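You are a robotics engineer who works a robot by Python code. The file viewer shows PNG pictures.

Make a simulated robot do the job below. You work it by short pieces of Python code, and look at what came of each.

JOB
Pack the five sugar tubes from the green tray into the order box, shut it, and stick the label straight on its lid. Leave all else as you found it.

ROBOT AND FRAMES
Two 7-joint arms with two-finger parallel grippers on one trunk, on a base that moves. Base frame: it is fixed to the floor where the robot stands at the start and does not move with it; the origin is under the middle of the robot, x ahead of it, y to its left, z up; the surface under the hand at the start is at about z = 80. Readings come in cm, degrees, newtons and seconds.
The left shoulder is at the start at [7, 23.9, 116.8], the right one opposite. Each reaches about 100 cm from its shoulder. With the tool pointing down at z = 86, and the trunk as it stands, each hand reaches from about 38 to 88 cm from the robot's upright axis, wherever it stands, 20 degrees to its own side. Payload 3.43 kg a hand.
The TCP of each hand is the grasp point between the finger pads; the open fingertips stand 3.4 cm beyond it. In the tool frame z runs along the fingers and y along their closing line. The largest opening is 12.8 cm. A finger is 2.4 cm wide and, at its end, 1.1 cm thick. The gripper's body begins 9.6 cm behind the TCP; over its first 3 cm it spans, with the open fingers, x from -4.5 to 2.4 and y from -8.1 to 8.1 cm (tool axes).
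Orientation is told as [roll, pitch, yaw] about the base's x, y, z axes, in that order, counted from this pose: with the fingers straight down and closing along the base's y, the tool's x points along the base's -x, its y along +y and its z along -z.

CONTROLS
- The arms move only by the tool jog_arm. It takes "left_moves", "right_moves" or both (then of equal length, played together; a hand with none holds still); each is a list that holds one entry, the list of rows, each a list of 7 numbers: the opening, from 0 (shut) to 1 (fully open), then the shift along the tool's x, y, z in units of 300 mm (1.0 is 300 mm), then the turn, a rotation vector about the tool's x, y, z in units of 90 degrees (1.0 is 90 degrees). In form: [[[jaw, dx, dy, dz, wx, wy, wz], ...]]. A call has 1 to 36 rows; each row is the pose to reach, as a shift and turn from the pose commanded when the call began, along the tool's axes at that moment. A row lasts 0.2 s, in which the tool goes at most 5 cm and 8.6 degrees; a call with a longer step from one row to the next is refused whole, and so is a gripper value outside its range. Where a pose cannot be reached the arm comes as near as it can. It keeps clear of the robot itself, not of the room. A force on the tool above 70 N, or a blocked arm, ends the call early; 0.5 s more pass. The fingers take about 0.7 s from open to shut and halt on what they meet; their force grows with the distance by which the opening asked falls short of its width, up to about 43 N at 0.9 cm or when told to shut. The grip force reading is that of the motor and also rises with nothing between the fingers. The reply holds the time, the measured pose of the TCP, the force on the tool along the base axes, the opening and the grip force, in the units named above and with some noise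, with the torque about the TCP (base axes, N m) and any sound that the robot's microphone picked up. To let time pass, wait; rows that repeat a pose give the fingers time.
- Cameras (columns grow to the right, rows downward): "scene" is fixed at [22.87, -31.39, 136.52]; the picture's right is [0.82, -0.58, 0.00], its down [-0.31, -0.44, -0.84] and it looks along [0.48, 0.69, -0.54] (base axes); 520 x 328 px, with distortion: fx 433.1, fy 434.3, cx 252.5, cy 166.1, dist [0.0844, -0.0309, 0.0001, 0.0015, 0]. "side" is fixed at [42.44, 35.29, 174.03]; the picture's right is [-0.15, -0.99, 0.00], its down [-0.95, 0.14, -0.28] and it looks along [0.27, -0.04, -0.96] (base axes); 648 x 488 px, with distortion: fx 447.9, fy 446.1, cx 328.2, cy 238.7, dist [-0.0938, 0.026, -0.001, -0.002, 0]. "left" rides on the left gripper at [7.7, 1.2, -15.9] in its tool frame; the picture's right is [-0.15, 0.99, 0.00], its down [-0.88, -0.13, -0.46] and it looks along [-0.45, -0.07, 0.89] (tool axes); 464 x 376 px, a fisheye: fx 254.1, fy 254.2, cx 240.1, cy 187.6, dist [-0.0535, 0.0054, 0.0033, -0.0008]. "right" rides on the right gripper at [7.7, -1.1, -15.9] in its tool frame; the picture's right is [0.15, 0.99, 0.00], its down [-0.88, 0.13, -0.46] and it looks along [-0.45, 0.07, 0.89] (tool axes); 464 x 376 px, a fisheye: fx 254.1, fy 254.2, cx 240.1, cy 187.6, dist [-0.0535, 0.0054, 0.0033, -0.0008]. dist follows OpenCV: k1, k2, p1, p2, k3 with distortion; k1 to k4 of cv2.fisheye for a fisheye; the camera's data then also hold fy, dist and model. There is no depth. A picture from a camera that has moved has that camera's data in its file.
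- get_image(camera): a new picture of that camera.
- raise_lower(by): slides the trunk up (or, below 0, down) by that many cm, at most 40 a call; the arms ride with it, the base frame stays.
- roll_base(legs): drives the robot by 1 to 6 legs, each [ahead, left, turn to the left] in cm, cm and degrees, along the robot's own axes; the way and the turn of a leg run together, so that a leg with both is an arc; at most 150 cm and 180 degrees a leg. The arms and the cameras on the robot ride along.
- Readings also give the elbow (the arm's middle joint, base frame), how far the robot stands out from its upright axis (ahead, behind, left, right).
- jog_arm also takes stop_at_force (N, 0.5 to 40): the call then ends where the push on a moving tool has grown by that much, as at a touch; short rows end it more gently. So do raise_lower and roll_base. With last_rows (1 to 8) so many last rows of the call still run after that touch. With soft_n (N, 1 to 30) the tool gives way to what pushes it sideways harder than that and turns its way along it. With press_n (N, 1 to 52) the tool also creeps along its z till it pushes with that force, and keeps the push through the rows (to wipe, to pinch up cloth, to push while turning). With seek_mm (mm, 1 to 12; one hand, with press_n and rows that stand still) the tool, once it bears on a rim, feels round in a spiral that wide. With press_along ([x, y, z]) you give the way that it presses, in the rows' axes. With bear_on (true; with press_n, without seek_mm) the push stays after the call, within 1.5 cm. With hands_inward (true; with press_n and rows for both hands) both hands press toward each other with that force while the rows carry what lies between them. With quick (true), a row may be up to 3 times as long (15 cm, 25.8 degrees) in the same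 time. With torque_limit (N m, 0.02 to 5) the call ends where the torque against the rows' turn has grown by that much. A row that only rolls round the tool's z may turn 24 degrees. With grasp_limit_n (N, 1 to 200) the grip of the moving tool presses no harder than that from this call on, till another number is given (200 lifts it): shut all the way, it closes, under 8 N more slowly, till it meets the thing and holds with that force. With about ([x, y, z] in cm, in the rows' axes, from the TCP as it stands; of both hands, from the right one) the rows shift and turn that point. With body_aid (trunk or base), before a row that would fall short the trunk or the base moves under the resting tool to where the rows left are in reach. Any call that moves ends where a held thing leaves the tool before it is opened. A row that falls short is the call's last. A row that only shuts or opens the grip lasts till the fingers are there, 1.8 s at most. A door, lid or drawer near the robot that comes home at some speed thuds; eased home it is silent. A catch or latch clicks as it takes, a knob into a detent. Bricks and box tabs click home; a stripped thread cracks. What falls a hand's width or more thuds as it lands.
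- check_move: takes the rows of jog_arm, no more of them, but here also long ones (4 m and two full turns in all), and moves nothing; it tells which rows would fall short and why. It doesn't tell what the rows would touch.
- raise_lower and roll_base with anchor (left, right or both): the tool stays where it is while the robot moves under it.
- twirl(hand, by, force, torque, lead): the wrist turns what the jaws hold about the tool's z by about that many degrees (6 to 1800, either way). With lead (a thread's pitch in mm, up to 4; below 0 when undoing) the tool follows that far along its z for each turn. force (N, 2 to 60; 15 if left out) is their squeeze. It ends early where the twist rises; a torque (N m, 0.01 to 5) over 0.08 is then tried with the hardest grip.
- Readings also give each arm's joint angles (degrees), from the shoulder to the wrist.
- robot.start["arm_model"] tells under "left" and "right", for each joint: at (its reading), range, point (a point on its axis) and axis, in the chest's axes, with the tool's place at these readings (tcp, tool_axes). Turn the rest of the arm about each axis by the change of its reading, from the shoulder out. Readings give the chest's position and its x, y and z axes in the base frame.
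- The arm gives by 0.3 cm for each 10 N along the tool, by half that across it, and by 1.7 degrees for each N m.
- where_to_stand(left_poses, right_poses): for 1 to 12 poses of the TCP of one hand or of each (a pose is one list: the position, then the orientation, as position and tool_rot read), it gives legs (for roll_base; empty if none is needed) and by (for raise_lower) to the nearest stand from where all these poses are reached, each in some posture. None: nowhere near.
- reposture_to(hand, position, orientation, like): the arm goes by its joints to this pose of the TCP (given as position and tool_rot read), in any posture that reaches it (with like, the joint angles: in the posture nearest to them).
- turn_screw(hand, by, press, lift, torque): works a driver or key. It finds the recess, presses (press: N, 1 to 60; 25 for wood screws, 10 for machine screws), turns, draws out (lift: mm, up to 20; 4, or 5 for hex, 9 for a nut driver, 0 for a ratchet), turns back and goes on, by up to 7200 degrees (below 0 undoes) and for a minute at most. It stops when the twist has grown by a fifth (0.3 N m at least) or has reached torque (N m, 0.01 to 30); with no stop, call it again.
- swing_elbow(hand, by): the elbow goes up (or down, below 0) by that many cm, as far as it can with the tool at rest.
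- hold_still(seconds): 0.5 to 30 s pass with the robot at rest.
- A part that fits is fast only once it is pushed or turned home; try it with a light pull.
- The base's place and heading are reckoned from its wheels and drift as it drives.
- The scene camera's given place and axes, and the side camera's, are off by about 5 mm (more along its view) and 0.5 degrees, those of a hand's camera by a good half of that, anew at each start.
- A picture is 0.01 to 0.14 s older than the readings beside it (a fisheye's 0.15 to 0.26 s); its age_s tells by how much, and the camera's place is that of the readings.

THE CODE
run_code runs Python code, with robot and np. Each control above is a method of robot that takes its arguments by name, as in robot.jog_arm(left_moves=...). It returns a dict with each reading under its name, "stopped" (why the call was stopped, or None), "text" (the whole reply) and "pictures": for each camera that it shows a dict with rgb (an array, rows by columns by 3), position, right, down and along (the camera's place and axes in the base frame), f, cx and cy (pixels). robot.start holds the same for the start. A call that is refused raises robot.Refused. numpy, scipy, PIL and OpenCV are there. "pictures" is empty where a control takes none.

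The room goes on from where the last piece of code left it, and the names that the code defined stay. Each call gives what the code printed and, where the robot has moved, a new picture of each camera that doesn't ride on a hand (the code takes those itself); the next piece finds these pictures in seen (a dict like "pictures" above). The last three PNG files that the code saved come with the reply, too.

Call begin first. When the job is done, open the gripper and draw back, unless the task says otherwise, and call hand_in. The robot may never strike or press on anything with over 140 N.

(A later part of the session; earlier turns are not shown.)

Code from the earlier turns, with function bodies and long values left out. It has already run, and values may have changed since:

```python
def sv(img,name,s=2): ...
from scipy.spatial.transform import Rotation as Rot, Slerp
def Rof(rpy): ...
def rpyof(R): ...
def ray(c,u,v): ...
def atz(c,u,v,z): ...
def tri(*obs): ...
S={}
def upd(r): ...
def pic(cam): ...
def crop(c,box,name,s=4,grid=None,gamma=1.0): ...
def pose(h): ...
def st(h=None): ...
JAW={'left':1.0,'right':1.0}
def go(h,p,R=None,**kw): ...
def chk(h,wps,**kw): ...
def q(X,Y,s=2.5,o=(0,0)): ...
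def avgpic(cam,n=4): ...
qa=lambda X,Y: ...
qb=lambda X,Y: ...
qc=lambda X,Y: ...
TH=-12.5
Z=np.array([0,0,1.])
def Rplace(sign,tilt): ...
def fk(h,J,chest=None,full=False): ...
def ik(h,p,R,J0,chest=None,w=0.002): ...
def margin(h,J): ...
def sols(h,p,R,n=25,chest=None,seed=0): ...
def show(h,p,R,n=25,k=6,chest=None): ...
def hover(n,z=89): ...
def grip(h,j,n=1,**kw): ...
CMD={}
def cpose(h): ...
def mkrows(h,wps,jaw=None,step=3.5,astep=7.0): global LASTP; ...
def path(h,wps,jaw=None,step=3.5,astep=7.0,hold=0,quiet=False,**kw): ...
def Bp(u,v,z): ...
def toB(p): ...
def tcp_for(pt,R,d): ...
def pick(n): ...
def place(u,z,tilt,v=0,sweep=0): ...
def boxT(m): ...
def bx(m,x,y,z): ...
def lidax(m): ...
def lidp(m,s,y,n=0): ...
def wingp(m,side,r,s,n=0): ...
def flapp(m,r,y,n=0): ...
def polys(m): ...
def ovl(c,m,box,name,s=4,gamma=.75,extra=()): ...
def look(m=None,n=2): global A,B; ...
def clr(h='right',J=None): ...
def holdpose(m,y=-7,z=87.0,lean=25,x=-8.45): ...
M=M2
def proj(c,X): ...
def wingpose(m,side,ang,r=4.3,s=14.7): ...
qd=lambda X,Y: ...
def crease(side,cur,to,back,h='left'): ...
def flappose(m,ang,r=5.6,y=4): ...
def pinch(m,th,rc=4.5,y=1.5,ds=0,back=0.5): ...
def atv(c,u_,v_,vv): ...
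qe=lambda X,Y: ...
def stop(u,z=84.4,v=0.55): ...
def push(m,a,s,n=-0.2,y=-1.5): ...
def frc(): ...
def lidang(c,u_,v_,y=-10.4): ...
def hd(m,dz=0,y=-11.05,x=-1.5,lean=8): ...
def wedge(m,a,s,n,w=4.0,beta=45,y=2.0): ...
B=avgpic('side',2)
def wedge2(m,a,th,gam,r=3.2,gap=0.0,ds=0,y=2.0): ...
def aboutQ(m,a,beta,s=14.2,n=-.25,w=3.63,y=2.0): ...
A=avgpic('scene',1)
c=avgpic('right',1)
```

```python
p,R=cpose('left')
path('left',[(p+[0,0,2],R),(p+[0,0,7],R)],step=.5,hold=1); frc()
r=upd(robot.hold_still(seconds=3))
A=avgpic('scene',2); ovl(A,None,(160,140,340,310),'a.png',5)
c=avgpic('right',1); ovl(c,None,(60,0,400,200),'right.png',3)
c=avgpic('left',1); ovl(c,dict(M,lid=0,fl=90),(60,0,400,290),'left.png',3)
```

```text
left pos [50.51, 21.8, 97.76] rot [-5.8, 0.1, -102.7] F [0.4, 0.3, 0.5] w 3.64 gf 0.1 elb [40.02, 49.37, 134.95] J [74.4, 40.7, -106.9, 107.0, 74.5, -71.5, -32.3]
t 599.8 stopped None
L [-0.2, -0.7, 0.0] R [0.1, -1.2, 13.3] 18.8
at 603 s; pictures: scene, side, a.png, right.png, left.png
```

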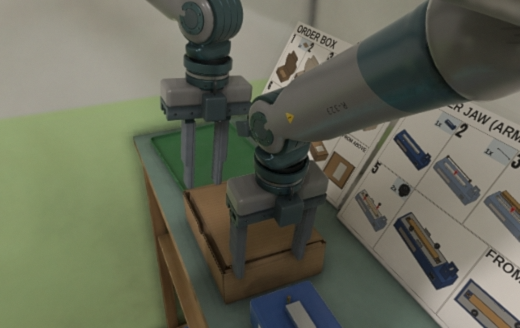

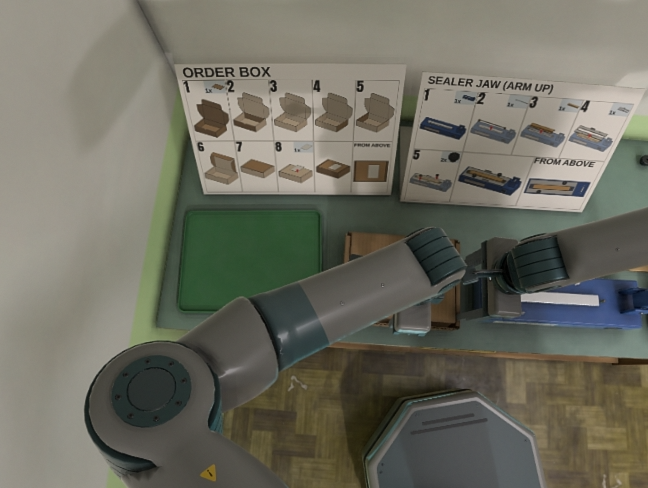

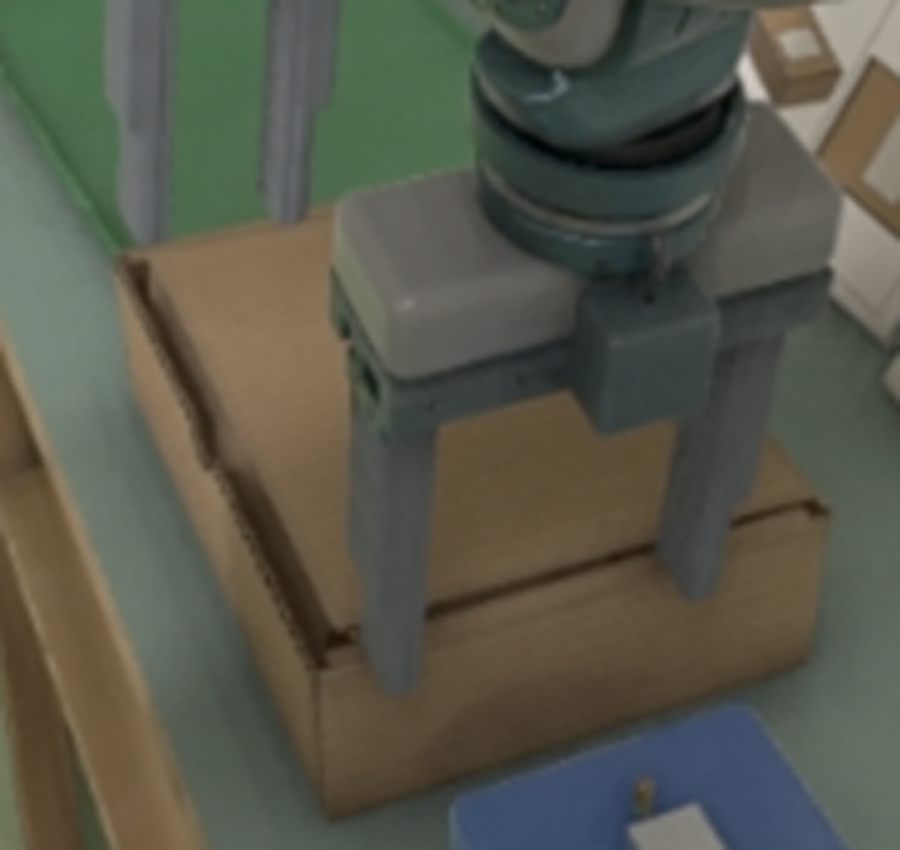

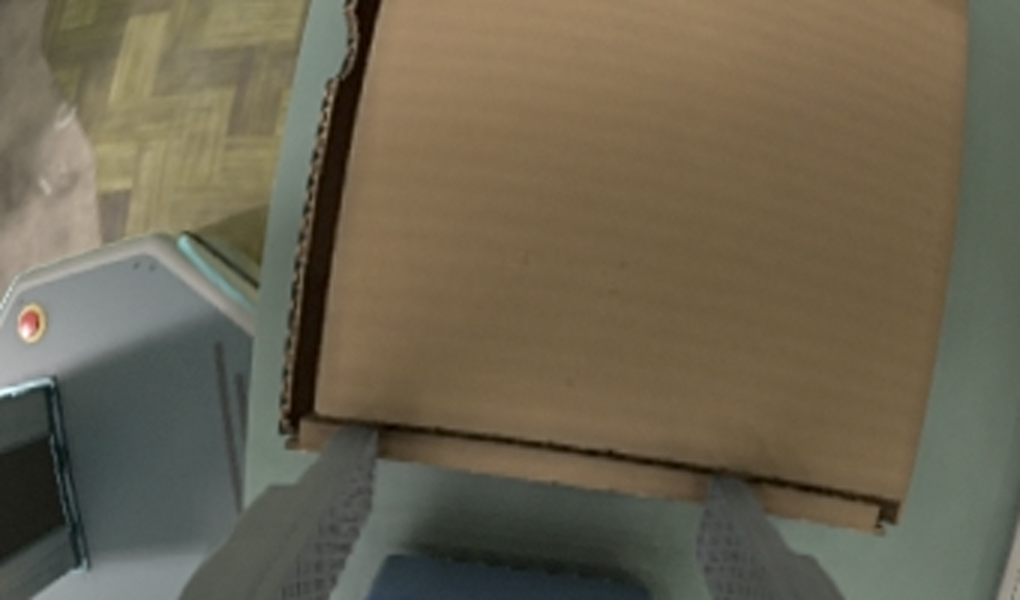

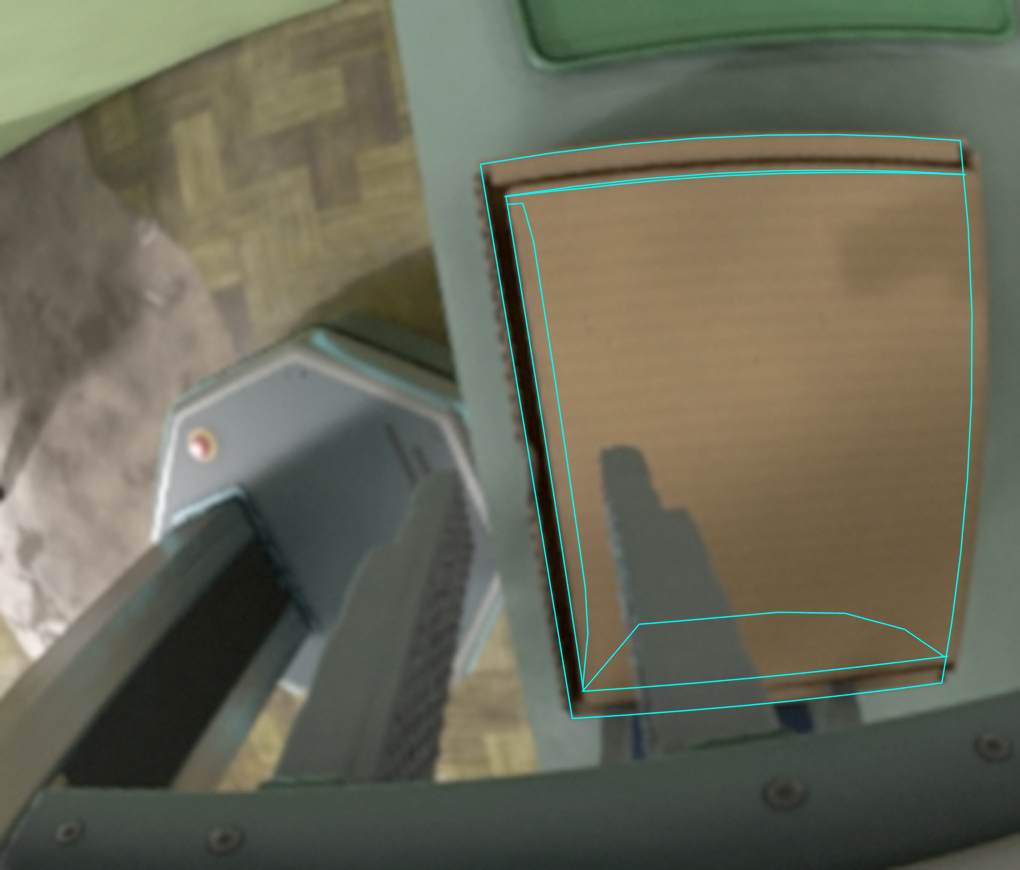

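```python
Rz90=Rof([0,0,TH-90])
go('left',bx(M,-5.6,1.5,93),Rz90,jaw=0.0,hold=3,quiet=True)
go('left',bx(M,-5.6,1.5,89.2),Rz90,step=.3,stop_at_force=8); frc()
go('left',bx(M,-5.6,1.5,100),Rz90,step=1.5,quiet=True)
path('left',[(Bp(-6,20,108),Rof([0,0,TH-45]))],jaw=1.0)
CMD.pop('right',None); p,R=pose('right')
go('right',p+[0,0,3],R,step=.6); print(clr())
go('right',p+[0,0,14],R,step=2); print(clr())
path('right',[([44,-2,126],Rof([0,10,-90])),([38,-20,143],[0,0,-50]),([36,-42,146],[0,5,-20])],jaw=1.0); print(clr())
M.update(lid=-2,fl=88)
look(None)
```

```text
left pos [51.52, 21.14, 89.67] rot [-0.2, -0.2, -102.3] F [0.2, 0.6, 0.5] w 0.11 gf 0.1 elb [39.27, 48.02, 130.23] J [67.0, 38.2, -108.4, 100.5, 63.5, -62.7, -30.4]
t 608.4 stopped stopped in row 13 (left hand): the force on the tool changed by as much as was asked; the commanded pose now lies on the row's line, as far along as the tool got
L [-0.1, 0.0, -0.3] R [-0.5, -1.0, 15.2] 18.8
left pos [55.04, 38.57, 108.06] rot [0.3, -0.2, -57.4] F [-0.5, -0.5, 1.4] w 12.77 gf 0.2 elb [30.17, 59.86, 141.05] J [80.9, 61.0, -99.0, 106.6, 80.3, -74.9, -10.2]
t 612.7 stopped None
right pos [52.56, 6.31, 92.56] rot [0.0, 7.9, -102.4] F [-0.2, -0.2, 0.4] w 8.98 gf 0.1 elb [48.86, -24.61, 135.76] J [79.6, 4.5, -123.9, 89.0, -104.8, 48.0, 15.6]
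t 614.3 stopped None
20.1
right pos [52.62, 6.48, 103.58] rot [0.0, 7.9, -102.4] F [-0.3, 0.1, 0.8] w 8.98 gf 0.1 elb [50.04, -26.57, 143.49] J [90.3, 7.3, -118.9, 99.6, -97.9, 53.9, 17.5]
t 616.0 stopped None
26.2
right pos [35.78, -42.09, 145.66] rot [-0.1, 5.2, -20.0] F [0.3, -0.3, 0.6] w 12.75 gf 0.1 elb [16.62, -65.07, 153.88] J [134.2, 76.4, -96.5, 122.8, -54.6, 115.6, -105.4]
t 621.1 stopped None
29.2
at 621 s; pictures: scene, side, a.png, b.png
```

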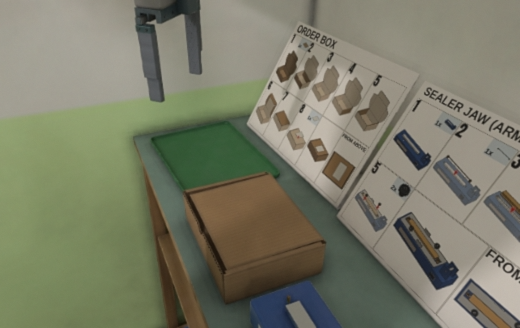

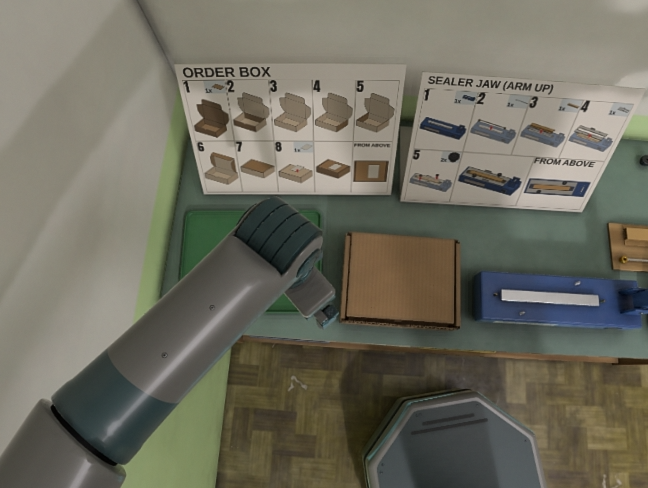

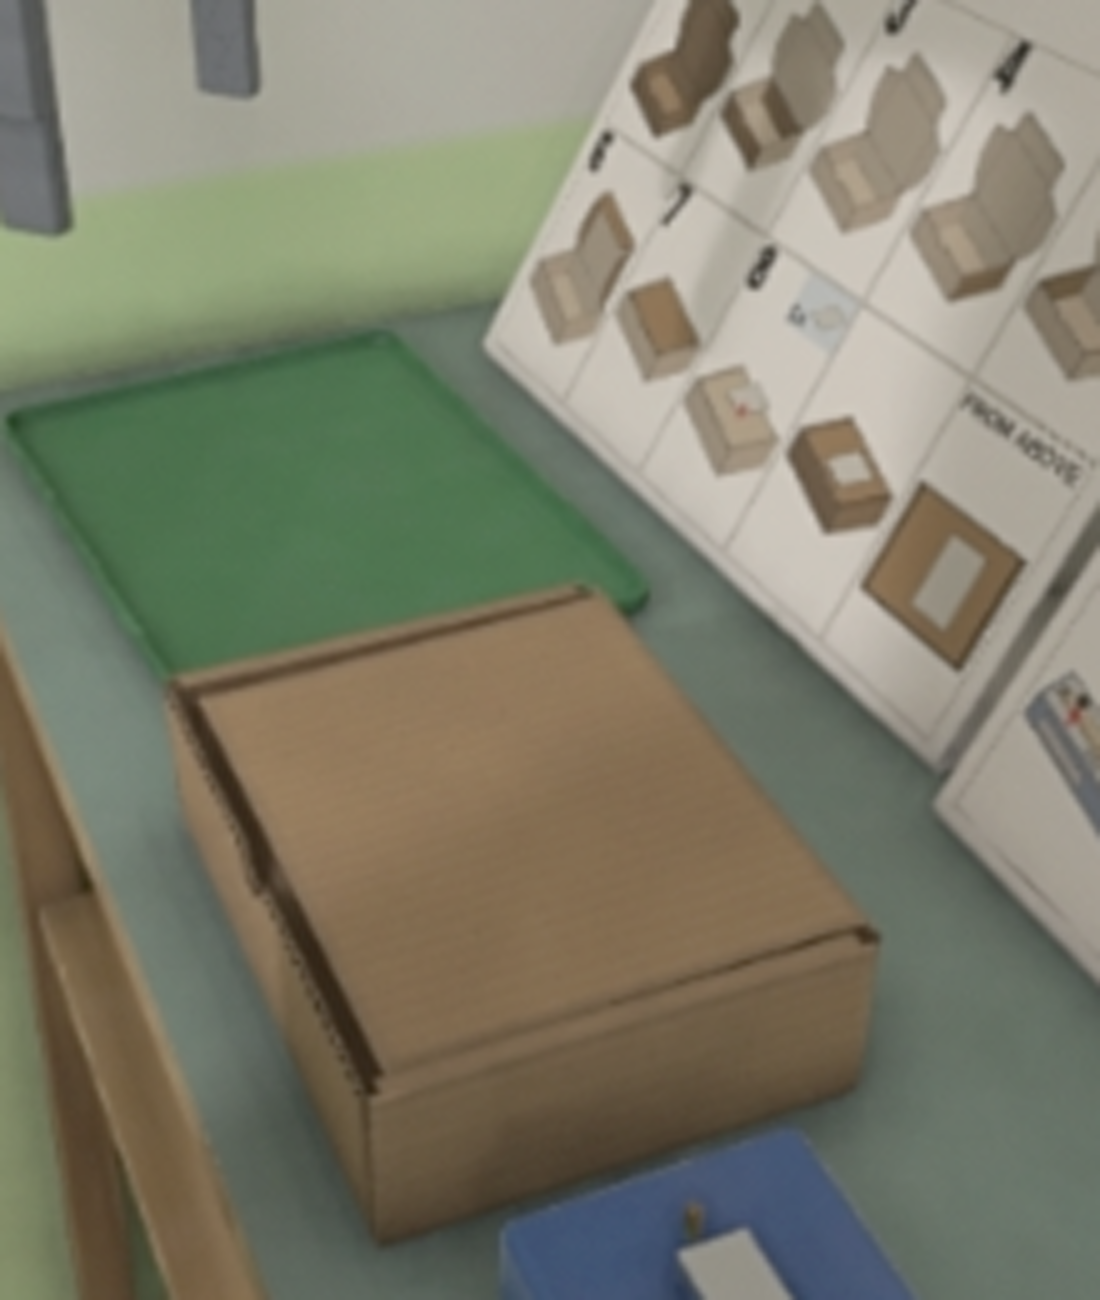

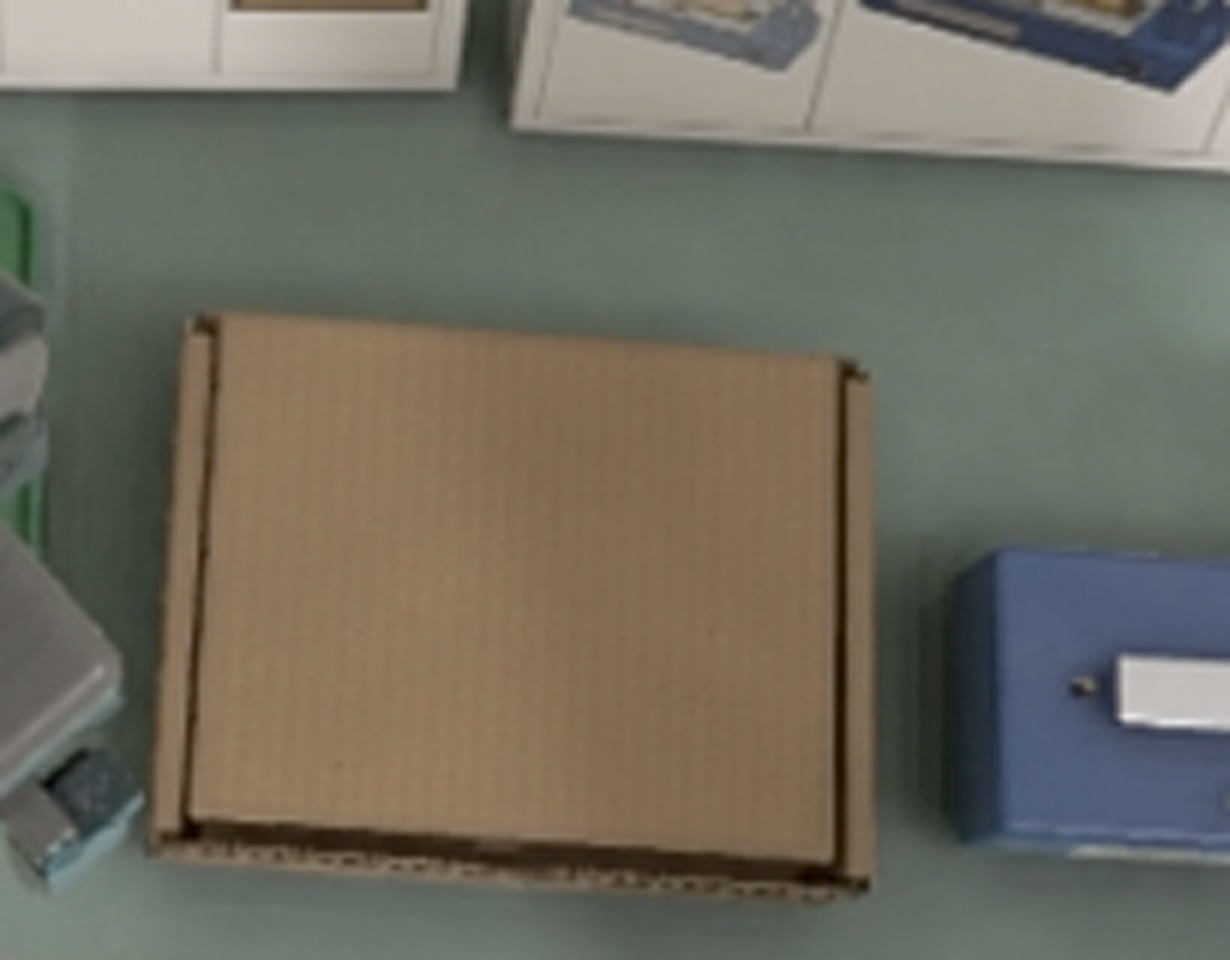

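```python
SHUT={'scene':A,'side':B}
go('right',[40,-36,146],[0,12,-60]); print(clr())
c=pic('right'); 
grid=[[[x,y,0] for y in np.arange(-100,101,10)] for x in np.arange(-100,41,20)]+[[[x,y,0] for x in np.arange(-100,41,10)] for y in np.arange(-100,101,20)]
ovl(c,None,(0,0,464,376),'right.png',2.5,extra=[[[-55,-60,0],[-55,35,0],[30,35,0],[30,-60,0],[-55,-60,0]]])
go('left',Bp(-8,16,112),[0,10,TH-85])
c2=pic('left'); ovl(c2,None,(0,0,464,376),'left.png',2.5,extra=[[[-55,-60,0],[-55,35,0],[30,35,0],[30,-60,0],[-55,-60,0]]])
```

```text
right pos [39.98, -35.78, 145.71] rot [0.1, 11.7, -59.8] F [0.5, -0.4, 0.2] w 12.75 gf 0.0 elb [20.38, -63.12, 156.83] J [132.5, 70.1, -100.1, 119.2, -51.2, 103.8, -64.7]
t 623.6 stopped None
27.2
left pos [52.37, 35.12, 112.41] rot [-0.3, 10.1, -97.5] F [-0.7, -0.2, 0.8] w 12.77 gf 0.2 elb [33.2, 58.19, 143.5] J [87.0, 57.1, -102.5, 117.2, 75.6, -85.6, -35.4]
t 626.2 stopped None
at 626 s; pictures: scene, side, right.png, left.png
```

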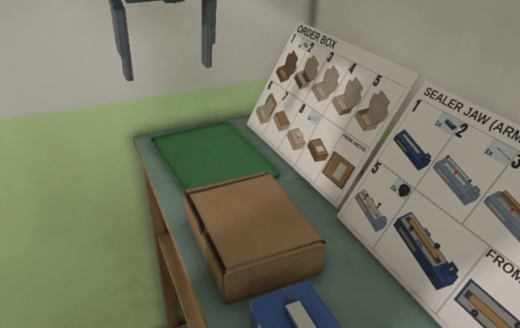

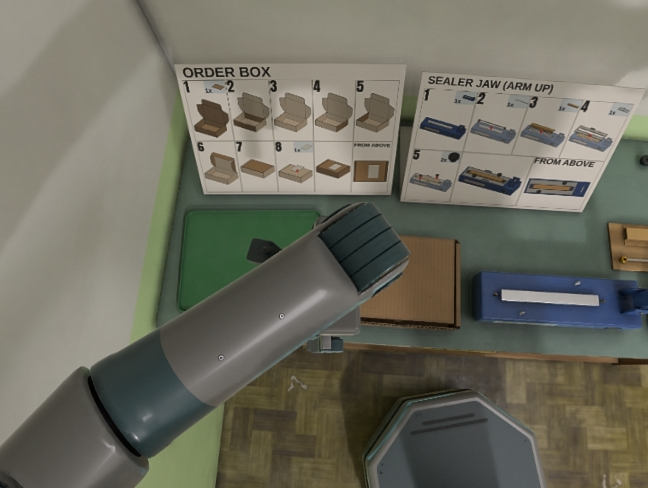

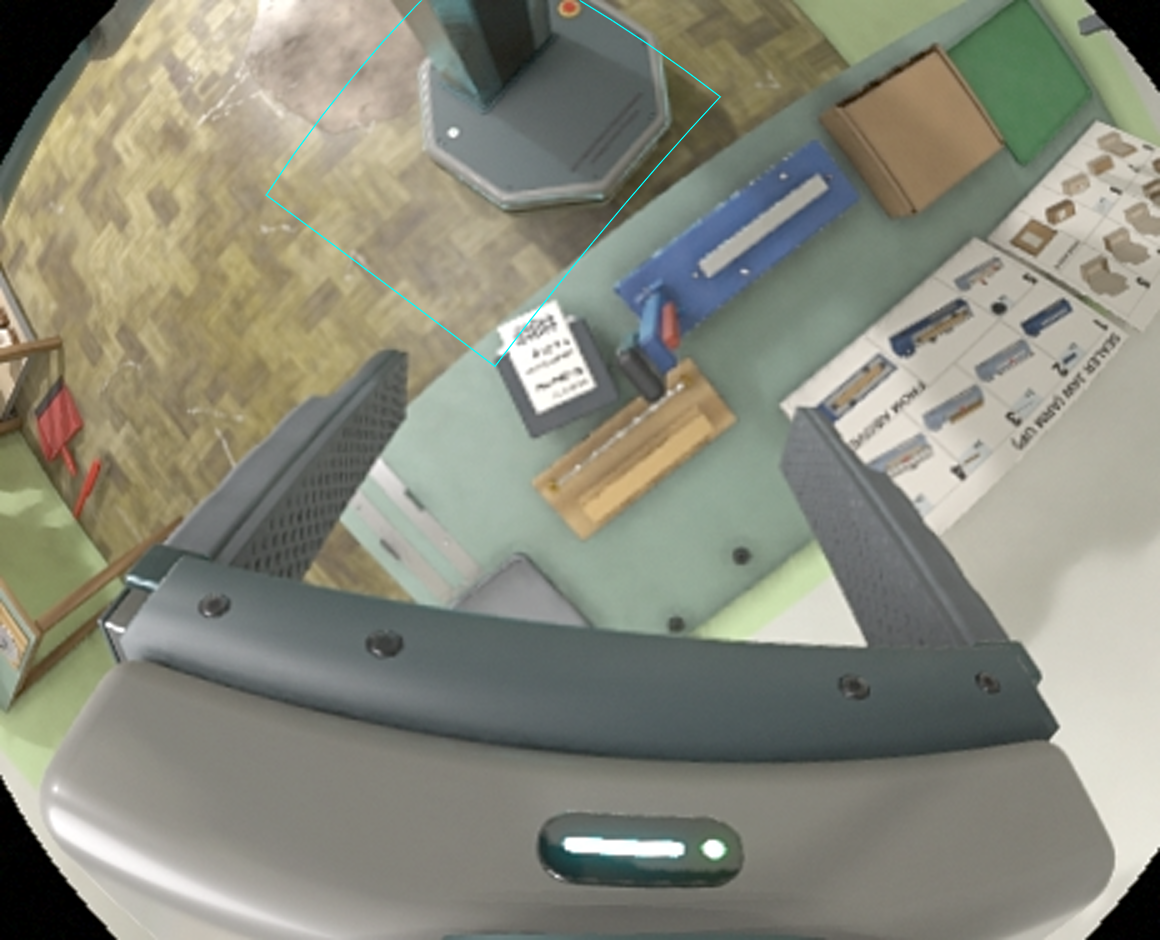

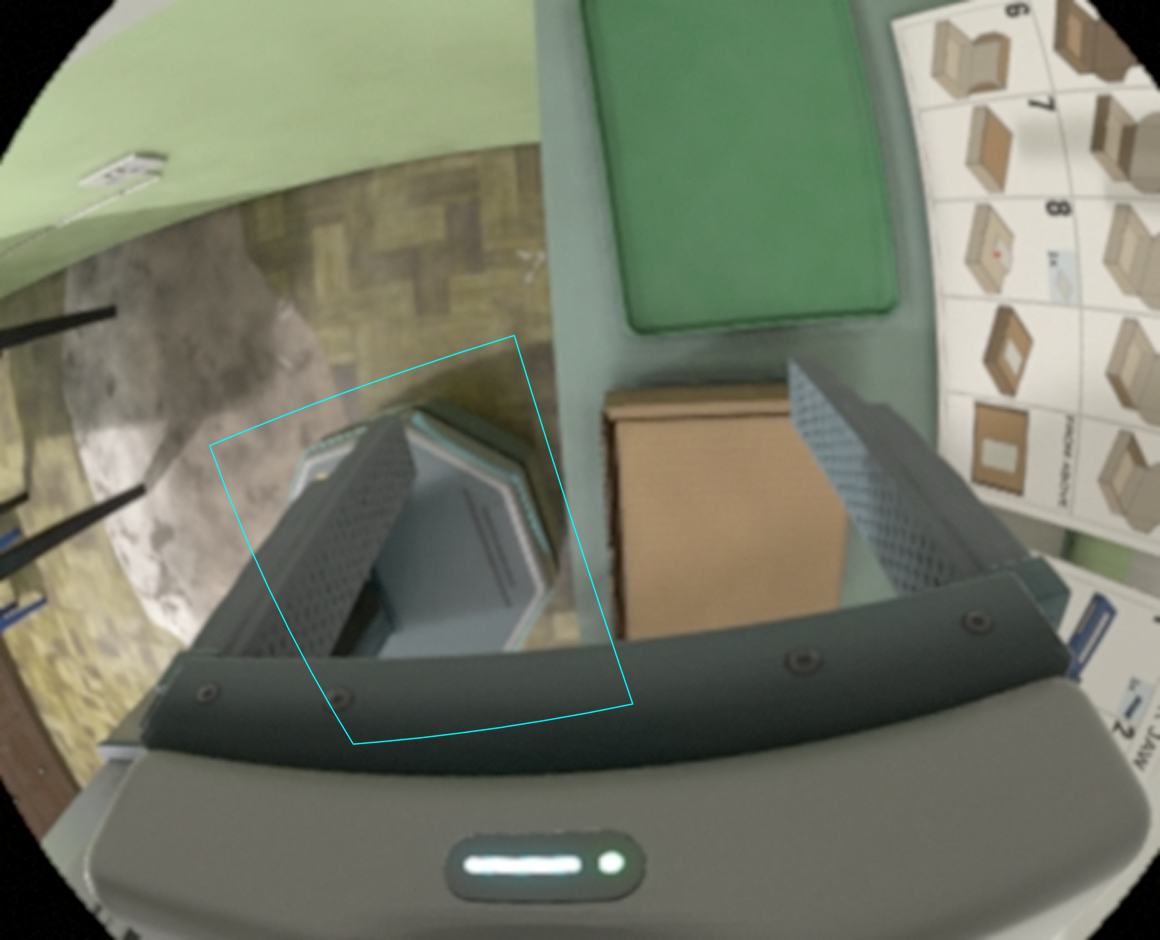

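```python
print(atz(c2,*q(145,490),0),atz(c2,*q(112,313),0),atz(c2,*q(28,497),0))
def Rhor(yaw,down,camside=1):
    a=np.radians(yaw); d=np.array([np.cos(a),np.sin(a),0]); l=np.array([-d[1],d[0],0]); b=np.radians(down)
    z=d*np.cos(b)-Z*np.sin(b); x=l*camside; return np.c_[x,np.cross(z,x),z]
LP=np.array([33,-38.55,87.0]); 
for base in ([-24,0],[-24,-8]):
  ch=(np.array([base[0]+.4,base[1],128.]),np.eye(3))
  for cs in (1,-1):
    print(base,cs,'pick'); show('right',LP-1.2*Rhor(-27.4,0,cs)[:,2],Rhor(-27.4,0,cs),n=14,k=3,chest=ch)
    print('place'); show('right',Bp(-6.5,0,91),Rhor(TH,20,cs),n=14,k=3,chest=ch)
```

```text
[-86.36357109  30.60039871   0.        ] [-77.27177032  80.76684645   0.        ] [-155.24690736   45.42969821    0.        ]
[-24, 0] 1 pick
34 [ -6.  31. -28. 110. 114.  61.   1.] [-18. -45.  90.]
15 [  32.   50.  -87.  110.  -49.  -97. -157.] [ -1. -55. 103.]
15 [  37.   50.  -94.  110.  -46. -100. -154.] [  1. -55. 104.]
place
1 [  58.  -20.  -91.   49.  -11.  -81. -171.] [ 16.  -6. 107.]
1 [ 55. -20. -85.  49. 163.  80.   6.] [ 15.  -6. 106.]
1 [  58.  -20.  -91.   49.  -11.  -81. -171.] [ 16.  -6. 107.]
[-24, 0] -1 pick
27 [ 18.  48. -68. 110. -55. -88.  16.] [ -6. -54.  99.]
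8 [ -9. -15.  20. 110. -39.  -7. -62.] [-20. -14.  86.]
4 [  -7.  -19.   25.  110.    3.   -6. -107.] [-19. -11.  87.]
place
2 [ 52. -21. -78.  49. -24. -79.   2.] [ 14.  -6. 105.]
1 [ 47. -22. -68.  49. -34. -76.  -3.] [ 12.  -5. 103.]
[-24, -8] 1 pick
34 [ -3.  23. -34. 110. 109.  66.  -4.] [-16. -47.  88.]
9 [  34.   41.  -89.  110.  -50. -104. -163.] [  2. -57.  99.]
8 [  32.   41.  -87.  110.  -50. -103. -164.] [  2. -57.  99.]
place
[-24, -8] -1 pick
22 [ 19.  39. -70. 110. -58. -93.   9.] [ -4. -56.  95.]
15 [-12.  -8.  -1. 110. -82. -26. -17.] [-23. -26.  86.]
7 [-12. -16.   7. 110. -85. -16. -20.] [-22. -21.  87.]
place
at 626 s; pictures: none, as the robot has not moved
```

```python
def chest(x,y,hd_,z): return (np.array([x+.4,y,z]),Rot.from_euler('z',hd_,degrees=True).as_matrix())
for b in [(-14,14,0,130),(-12,16,10,130),(-10,18,15,130)]:
    ch=chest(*b); print(b)
    for cs in(1,-1):
        print(' place',cs); show('right',Bp(-6.5,0,91),Rhor(TH,20,cs),n=12,k=2,chest=ch)
    print(' left press'); show('left',Bp(4,0,90),Rof([0,0,TH-90]),n=12,k=3,chest=ch)
```

```text
(-14, 14, 0, 130)
 place 1
8 [  81.  -10. -134.   92. -156.   98.   50.] [ 34.  -0. 122.]
1 [ 52.   3. -94.  92. 163. 101.   8.] [ 27.  -9. 103.]
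 place -1
22 [ 37.   2. -74.  92. -34. -93.  -9.] [19. -8. 96.]
10 [ 13. -13. -41.  92. -58. -67. -34.] [ 5.  2. 90.]
 left press
22 [ 65.   1. -59.  48.  52. -93. -64.] [ 33.  36. 114.]
1 [  56.   -8.  -25.   48. -163.  102.  102.] [ 30.  30. 109.]
1 [  94.   -5. -146.   48.  -42.   56.  112.] [ 35.  32. 131.]
(-12, 16, 10, 130)
 place 1
7 [  81.    2. -134.  104. -156.  108.   56.] [ 40.   2. 122.]
1 [ 51.  16. -94. 104. 163. 110.  12.] [ 33.  -9. 103.]
 place -1
10 [  39.   15.  -79.  104.  -29. -105.   -1.] [ 27. -10.  98.]
4 [  79.    4. -131.  104. -160.  109. -128.] [ 40.  -0. 120.]
 left press
5 [ 66. -18. -49.  30.  38. -91. -73.] [ 30.  32. 116.]
2 [ 63. -21. -33.  30.  21. -93. -78.] [ 29.  30. 115.]
1 [  88.  -21. -146.   30.  -39.   64.  107.] [ 32.  31. 126.]
(-10, 18, 15, 130)
 place 1
21 [  9.   6. -41. 112. -53. -84. 151.] [12. -3. 88.]
13 [ -2. -10. -24. 112. -61. -64. 138.] [ 3.  6. 88.]
 place -1
4 [  38.   22.  -81.  112.  -29. -111.    2.] [ 31. -10.  98.]
1 [  81.    8. -136.  112. -156.  114. -119.] [ 44.   4. 121.]
 left press
at 626 s; pictures: none, as the robot has not moved
```

```python
go('left',[60,24,128],[0,0,TH-90]); print(S['stands out'])
go('right',[40,-36,146],[0,5,-30],quiet=True)
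r=upd(robot.roll_base(legs=[[-24,0,0]])); CMD.clear(); print(r['text'])
```

```text
left pos [59.67, 23.71, 128.28] rot [-0.2, 0.3, -102.4] F [-0.1, -0.9, 0.4] w 12.77 gf 0.0 elb [40.0, 51.3, 150.28] J [98.3, 43.9, -91.9, 104.2, 96.6, -92.5, -42.1]
t 627.9 stopped None
[67.9, 29.9, 58.4, 71.0]
clock: 632.0
left_position: [36.0, 24.08, 127.98]
left_tool_rot: [0.0, 0.3, -102.3]
left_wrist_force: [-0.2, 0.0, -0.5]
left_ft_torque: [0.01, 0.0, -0.05]
left_gripper_width: 12.77
left_grasp_force: 0.1
left_joint angles: [98.2, 44.0, -91.9, 104.2, 96.4, -92.2, -42.2]
left_elbow: [15.65, 51.76, 150.43]
right_position: [16.57, -35.84, 145.74]
right_tool_rot: [0.1, 4.9, -29.9]
right_wrist_force: [0.1, 0.7, 0.8]
right_ft_torque: [0.0, 0.04, 0.01]
right_gripper_width: 12.75
right_grasp_force: 0.0
right_joint angles: [130.3, 67.4, -96.6, 121.8, -55.1, 107.3, -90.3]
right_elbow: [-1.38, -62.31, 158.12]
trunk travel left (down, up): [-93.7, 0.3]
robot x, y, heading: [-23.73, -0.22, 0.3]
stands out: [68.1, 29.9, 58.5, 69.8]
chest position: [-23.19, -0.06, 145.51]
chest axes: [[1.0, 0.0035, -0.0044], [-0.0035, 1.0, 0.0006], [0.0044, -0.0005, 1.0]]
at 632 s; pictures: scene, side
```

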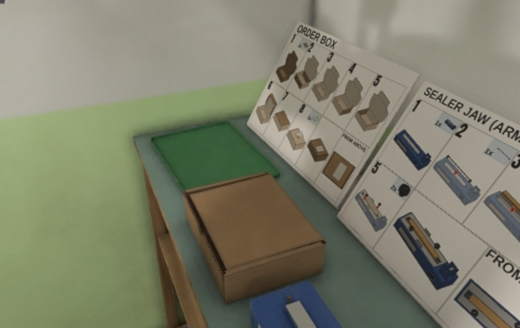

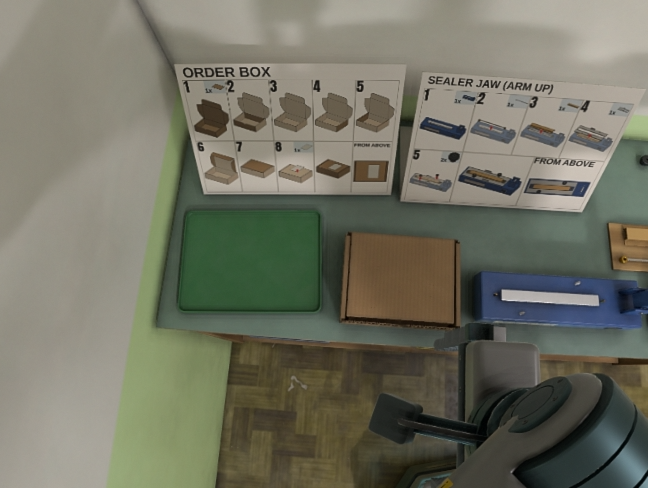

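```python
r=upd(robot.raise_lower(by=-17)); CMD.clear()
go('right',[29,-40,100],[0,-3,-27],step=2.5,hold=2); print(clr())
D1=avgpic('right',3); ovl(D1,None,(100,30,400,270),'a.png',4,gamma=1)
go('right',[25,-36,92],[0,-38,-27],step=2,astep=5,hold=2); print(clr())
D2=avgpic('right',3); ovl(D2,None,(100,60,400,290),'b.png',4,gamma=1)
```

```text
right pos [29.06, -39.9, 99.83] rot [-0.1, -2.9, -27.1] F [0.1, -0.1, 0.9] w 12.75 gf 0.1 elb [3.75, -61.97, 131.36] J [101.5, 65.9, -112.4, 115.5, -94.0, 76.5, -103.1]
t 638.3 stopped None
17.0
right pos [25.09, -35.94, 92.0] rot [0.0, -37.9, -27.1] F [-0.4, 0.3, -0.5] w 12.75 gf 0.1 elb [6.1, -59.94, 123.72] J [82.6, 61.2, -119.9, 139.2, -156.3, 87.0, -60.8]
t 640.4 stopped None
20.4
at 640 s; pictures: scene, side, a.png, b.png
```

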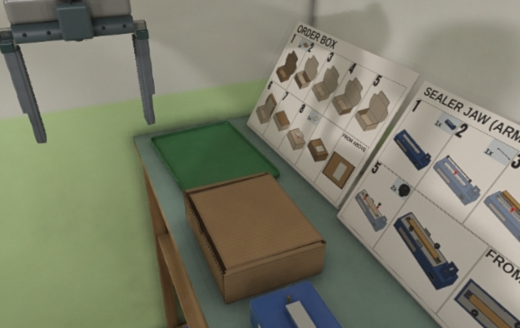

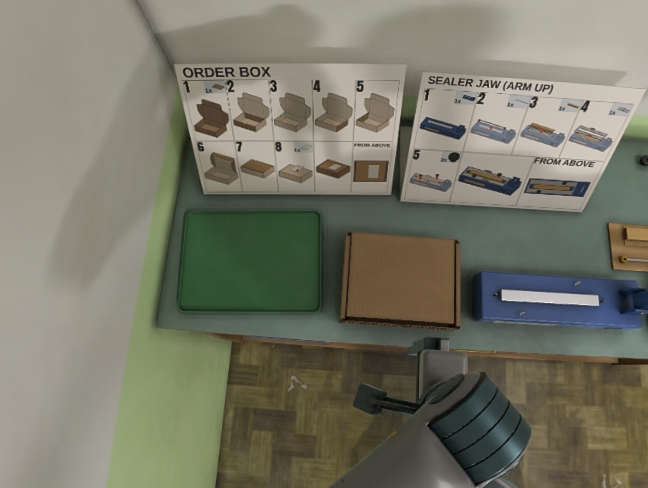

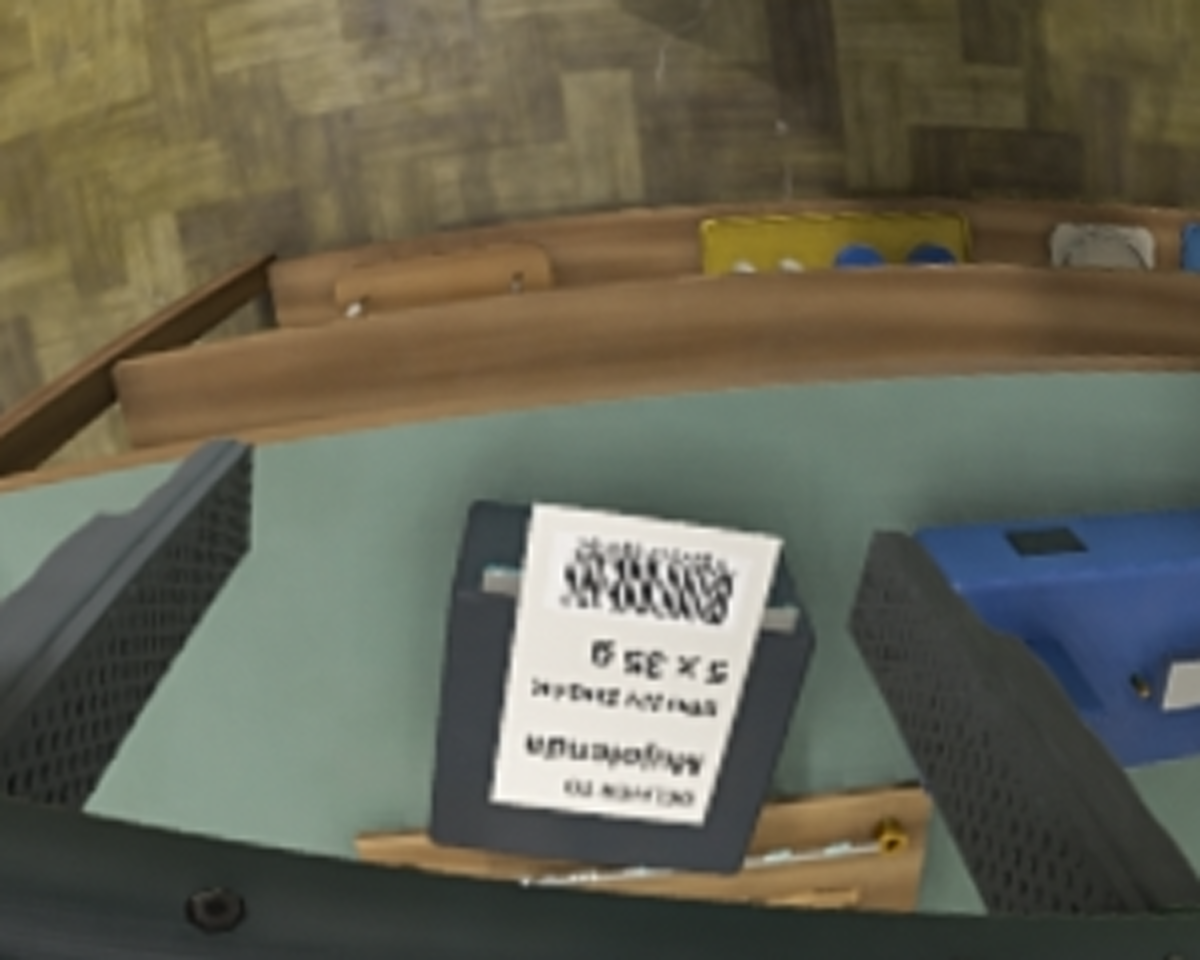

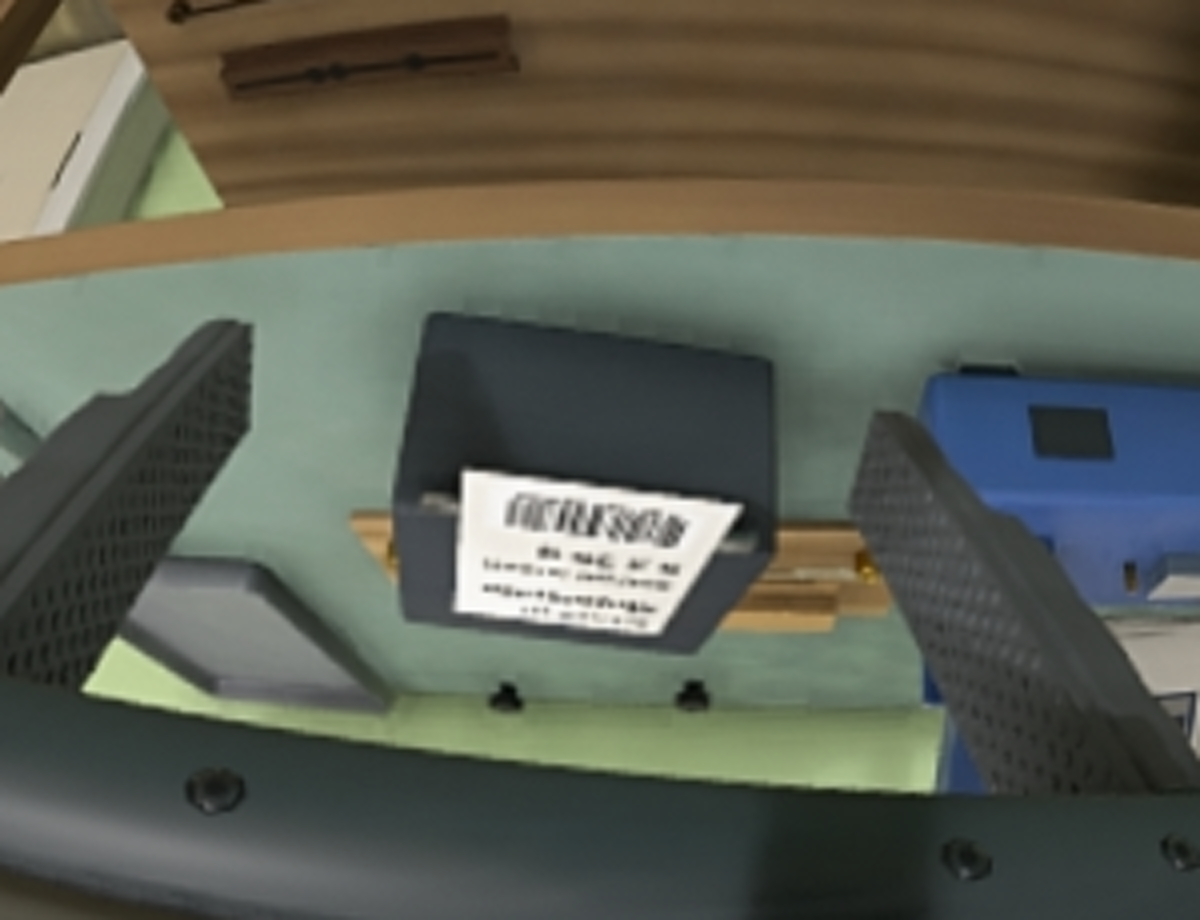

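```python
q1=lambda X,Y:q(X,Y,4,(100,30)); q2=lambda X,Y:q(X,Y,4,(100,60))
LB={}
for n,a,b in [('FR',(533,503),(463,469)),('FL',(783,539),(742,505)),('BL',(704,824),(661,636)),('BR',(492,802),(454,612)),('barR',(483,570),(422,496)),('barL',(798,610),(754,541)),('dBL',(742,873),(697,653)),('dBR',(430,842),(404,621)),('dFLb',(784,538),(772,360))]:
    X,e=tri((D1,*q1(*a)),(D2,*q2(*b))); LB[n]=X; print(n,X.round(2),e)
zl=np.mean([LB[k][2] for k in('FR','FL')])
LC={n:atz(D1,*q1(*a),87.1) for n,a in [('FR',(533,503)),('FL',(783,539)),('BL',(704,824)),('BR',(492,802)),('barR',(483,570)),('barL',(798,610))]}
for k in LC: print(k,LC[k].round(2))
d=(LC['BL']+LC['BR']-LC['FL']-LC['FR'])/2; print(np.linalg.norm(d),np.degrees(np.arctan2(d[1],d[0])),np.linalg.norm(LC['FL']-LC['FR'])); d/=np.linalg.norm(d)
print('overhang',((LC['barL']+LC['barR'])/2-(LC['FL']+LC['FR'])/2)@d)
```

```text
FR [ 31.67 -41.61  87.5 ] [0.03, 0.03]
FL [ 35.18 -34.76  87.47] [0.06, 0.06]
BL [ 45.33 -39.89  87.57] [0.02, 0.02]
BR [ 41.82 -46.8   87.62] [0.06, 0.06]
barR [ 33.4  -43.85  87.24] [0.0, 0.0]
barL [ 37.79 -34.88  87.4 ] [0.09, 0.09]
dBL [ 48.53 -39.19  87.27] [0.09, 0.09]
dBR [ 43.12 -49.74  87.41] [0.02, 0.02]
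dFLb [ 38.67 -34.3   80.41] [0.2, 0.2]
FR [ 31.84 -41.65  87.1 ]
FL [ 35.39 -34.67  87.1 ]
BL [ 45.75 -39.93  87.1 ]
BR [ 42.25 -46.93  87.1 ]
barR [ 33.46 -43.88  87.1 ]
barL [ 38.01 -34.76  87.1 ]
11.646439333698275 -26.890979839079755 7.825721930552103
overhang 2.419751585570005
at 640 s; pictures: none, as the robot has not moved
```

```python
LY=-26.9; Rp=Rhor(LY,0,-1); dL=Rp[:,2]; LE=(LB['FR']+LB['FL'])/2
go('right',[20,-33,100],[0,-38,-27],quiet=True)
J0=np.array(S['right_joint angles']); tgt=LE-13*dL+[0,0,8]
for like in ([25,50,-75,120,-45,-95,16],[45,55,-95,125,-25,-100,10]):
    Jb,e=ik('right',tgt,Rp,like); print(Jb.round(),e)
    for t in np.linspace(0,1,9):
        p,R,pts_=fk('right',J0+(Jb-J0)*t,full=True); print('  ',p.round(),R[:,2].round(1),pts_[3].round(),pts_[5].round())
```

```text
['right hand out of reach, approached as far as the arm can: row 2 (row 2: joint 4 at its end (1 is at the shoulder); short by 3.1 cm and 0.0 degrees)']
[  20.   49.  -80.  133.  -62. -108.    3.] 0.0004126567737746206
   [ 23. -35.  95.] [ 0.5 -0.3 -0.8] [  7. -60. 125.] [ 10. -28. 114.]
   [ 17. -24.  89.] [ 0.3  0.2 -0.9] [  7. -59. 122.] [ 10. -27. 111.]
   [ 10. -13.  90.] [ 0.   0.6 -0.8] [  7. -59. 118.] [  9. -26. 109.]
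   [ 7. -4. 96.] [-0.1  0.9 -0.5] [  6. -58. 115.] [  8. -25. 106.]
   [  9.  -1. 104.] [ 0.1  1.  -0. ] [  5. -57. 111.] [  7. -24. 104.]
   [ 16.  -3. 109.] [0.4 0.9 0.3] [  3. -57. 108.] [  6. -24. 102.]
   [ 22. -11. 109.] [0.8 0.5 0.4] [  0. -56. 105.] [  5. -23. 100.]
   [ 26. -21. 103.] [1.  0.  0.3] [ -2. -55. 102.] [  3. -22.  98.]
   [ 22. -32.  95.] [ 0.9 -0.5 -0. ] [ -6. -55. 100.] [  1. -22.  95.]
[  28.   50.  -90.  133.  -59. -114.    6.] 0.0009931789611844117
   [ 23. -35.  95.] [ 0.5 -0.3 -0.8] [  7. -60. 125.] [ 10. -28. 114.]
   [ 17. -24.  89.] [ 0.3  0.2 -0.9] [  7. -59. 122.] [ 10. -28. 111.]
   [ 10. -13.  90.] [ 0.   0.6 -0.8] [  7. -59. 119.] [  9. -27. 109.]
   [ 7. -5. 96.] [-0.1  0.9 -0.4] [  6. -58. 116.] [  8. -26. 106.]
   [  9.  -1. 104.] [ 0.1  1.  -0. ] [  6. -58. 113.] [  7. -25. 104.]
   [ 16.  -4. 109.] [0.4 0.9 0.3] [  4. -57. 110.] [  6. -24. 102.]
   [ 23. -11. 108.] [0.8 0.5 0.4] [  2. -56. 107.] [  4. -23. 100.]
   [ 26. -22. 103.] [1.  0.  0.2] [  0. -55. 104.] [  3. -22.  97.]
   [ 22. -32.  95.] [ 0.9 -0.5 -0. ] [ -2. -55. 102.] [  1. -22.  95.]
at 641 s; pictures: scene, side
```

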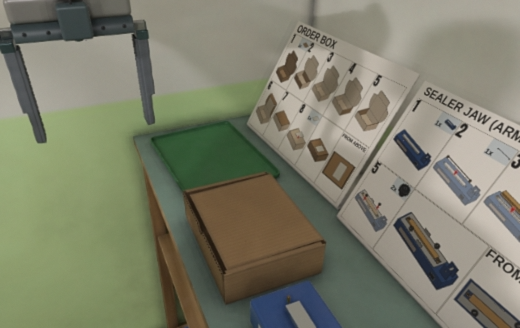

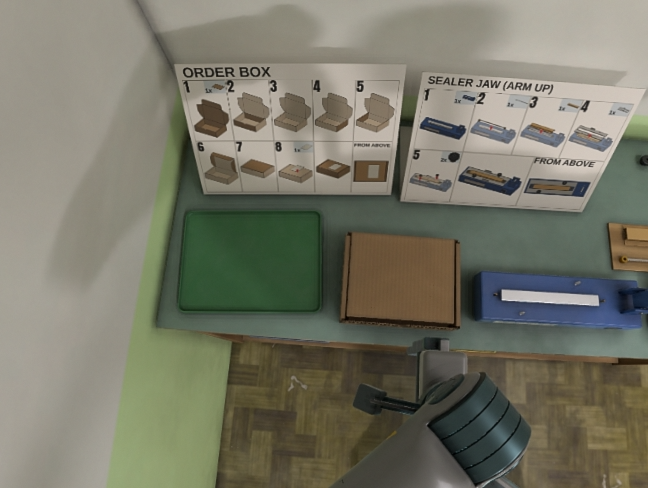

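```python
Jb,e=ik('right',tgt,Rp,[25,50,-75,120,-45,-95,16])
WP=[fk('right',J0+(Jb-J0)*t) for t in np.linspace(0,1,41)][1:]
JAW['right']=0.3
chk('right',WP[1::2],step=12,astep=30)
```

```text
right hand would fall short: row 14, 15, 16, 17, 18, 19, 20 (row 14: joint 2, 6 at its end (1 is at the shoulder); short by 1.3 cm and 121.0 degrees; another posture of the arm reaches the last pose; with body_aid the robot looks for a place from which the rows are in reach)
at 641 s; pictures: scene, side
```

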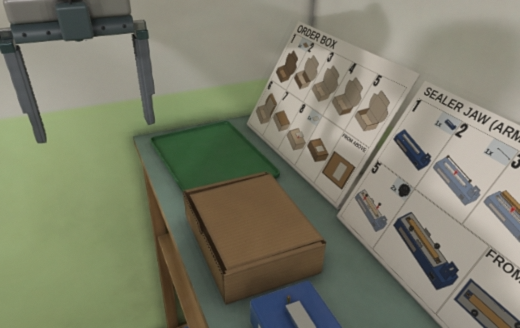

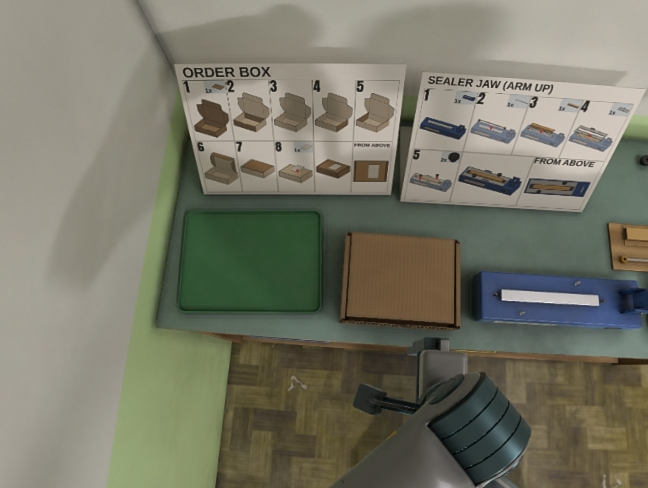

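```python
path('right',WP[:13],hold=1)
Jn=np.array(S['right_joint angles']); Jt=J0+(Jb-J0)*0.62; p,R=fk('right',Jt); print(Jn,Jt.round(),p.round())
for t in np.linspace(0,1,5): print(fk('right',Jn+(Jt-Jn)*t)[0].round())
r=upd(robot.reposture_to(hand='right',position=list(map(float,p)),orientation=list(map(float,rpyof(R))),like=list(map(float,Jt)))); CMD.clear(); st('right')
chk('right',WP[26::2]+[(LE-6*dL,Rp),(LE-1.7*dL,Rp)],step=12,astep=30)
```

```text
right pos [7.38, -7.53, 92.7] rot [34.0, 41.9, -40.9] F [-0.5, -0.2, 0.4] w 3.88 gf 0.0 elb [5.96, -58.33, 116.64] J [65.1, 57.5, -108.8, 141.2, -125.1, 25.7, -38.7]
t 645.5 stopped None
[  65.1   57.5 -108.8  141.2 -125.1   25.7  -38.7] [ 44.  54. -95. 137. -97. -32. -21.] [ 15.  -3. 109.]
[ 7. -8. 93.]
[ 7. -4. 97.]
[  8.  -1. 102.]
[ 11.  -1. 106.]
[ 15.  -3. 109.]
right pos [15.02, -3.1, 108.83] rot [-127.0, 61.4, 122.4] F [-0.2, -0.4, 0.4] w 3.88 gf 0.2 elb [10.38, -54.57, 115.36] J [67.0, 49.2, -123.9, 137.9, -93.3, -50.6, -23.5]
t 648.1 stopped None
every row is in reach
at 648 s; pictures: scene, side
```

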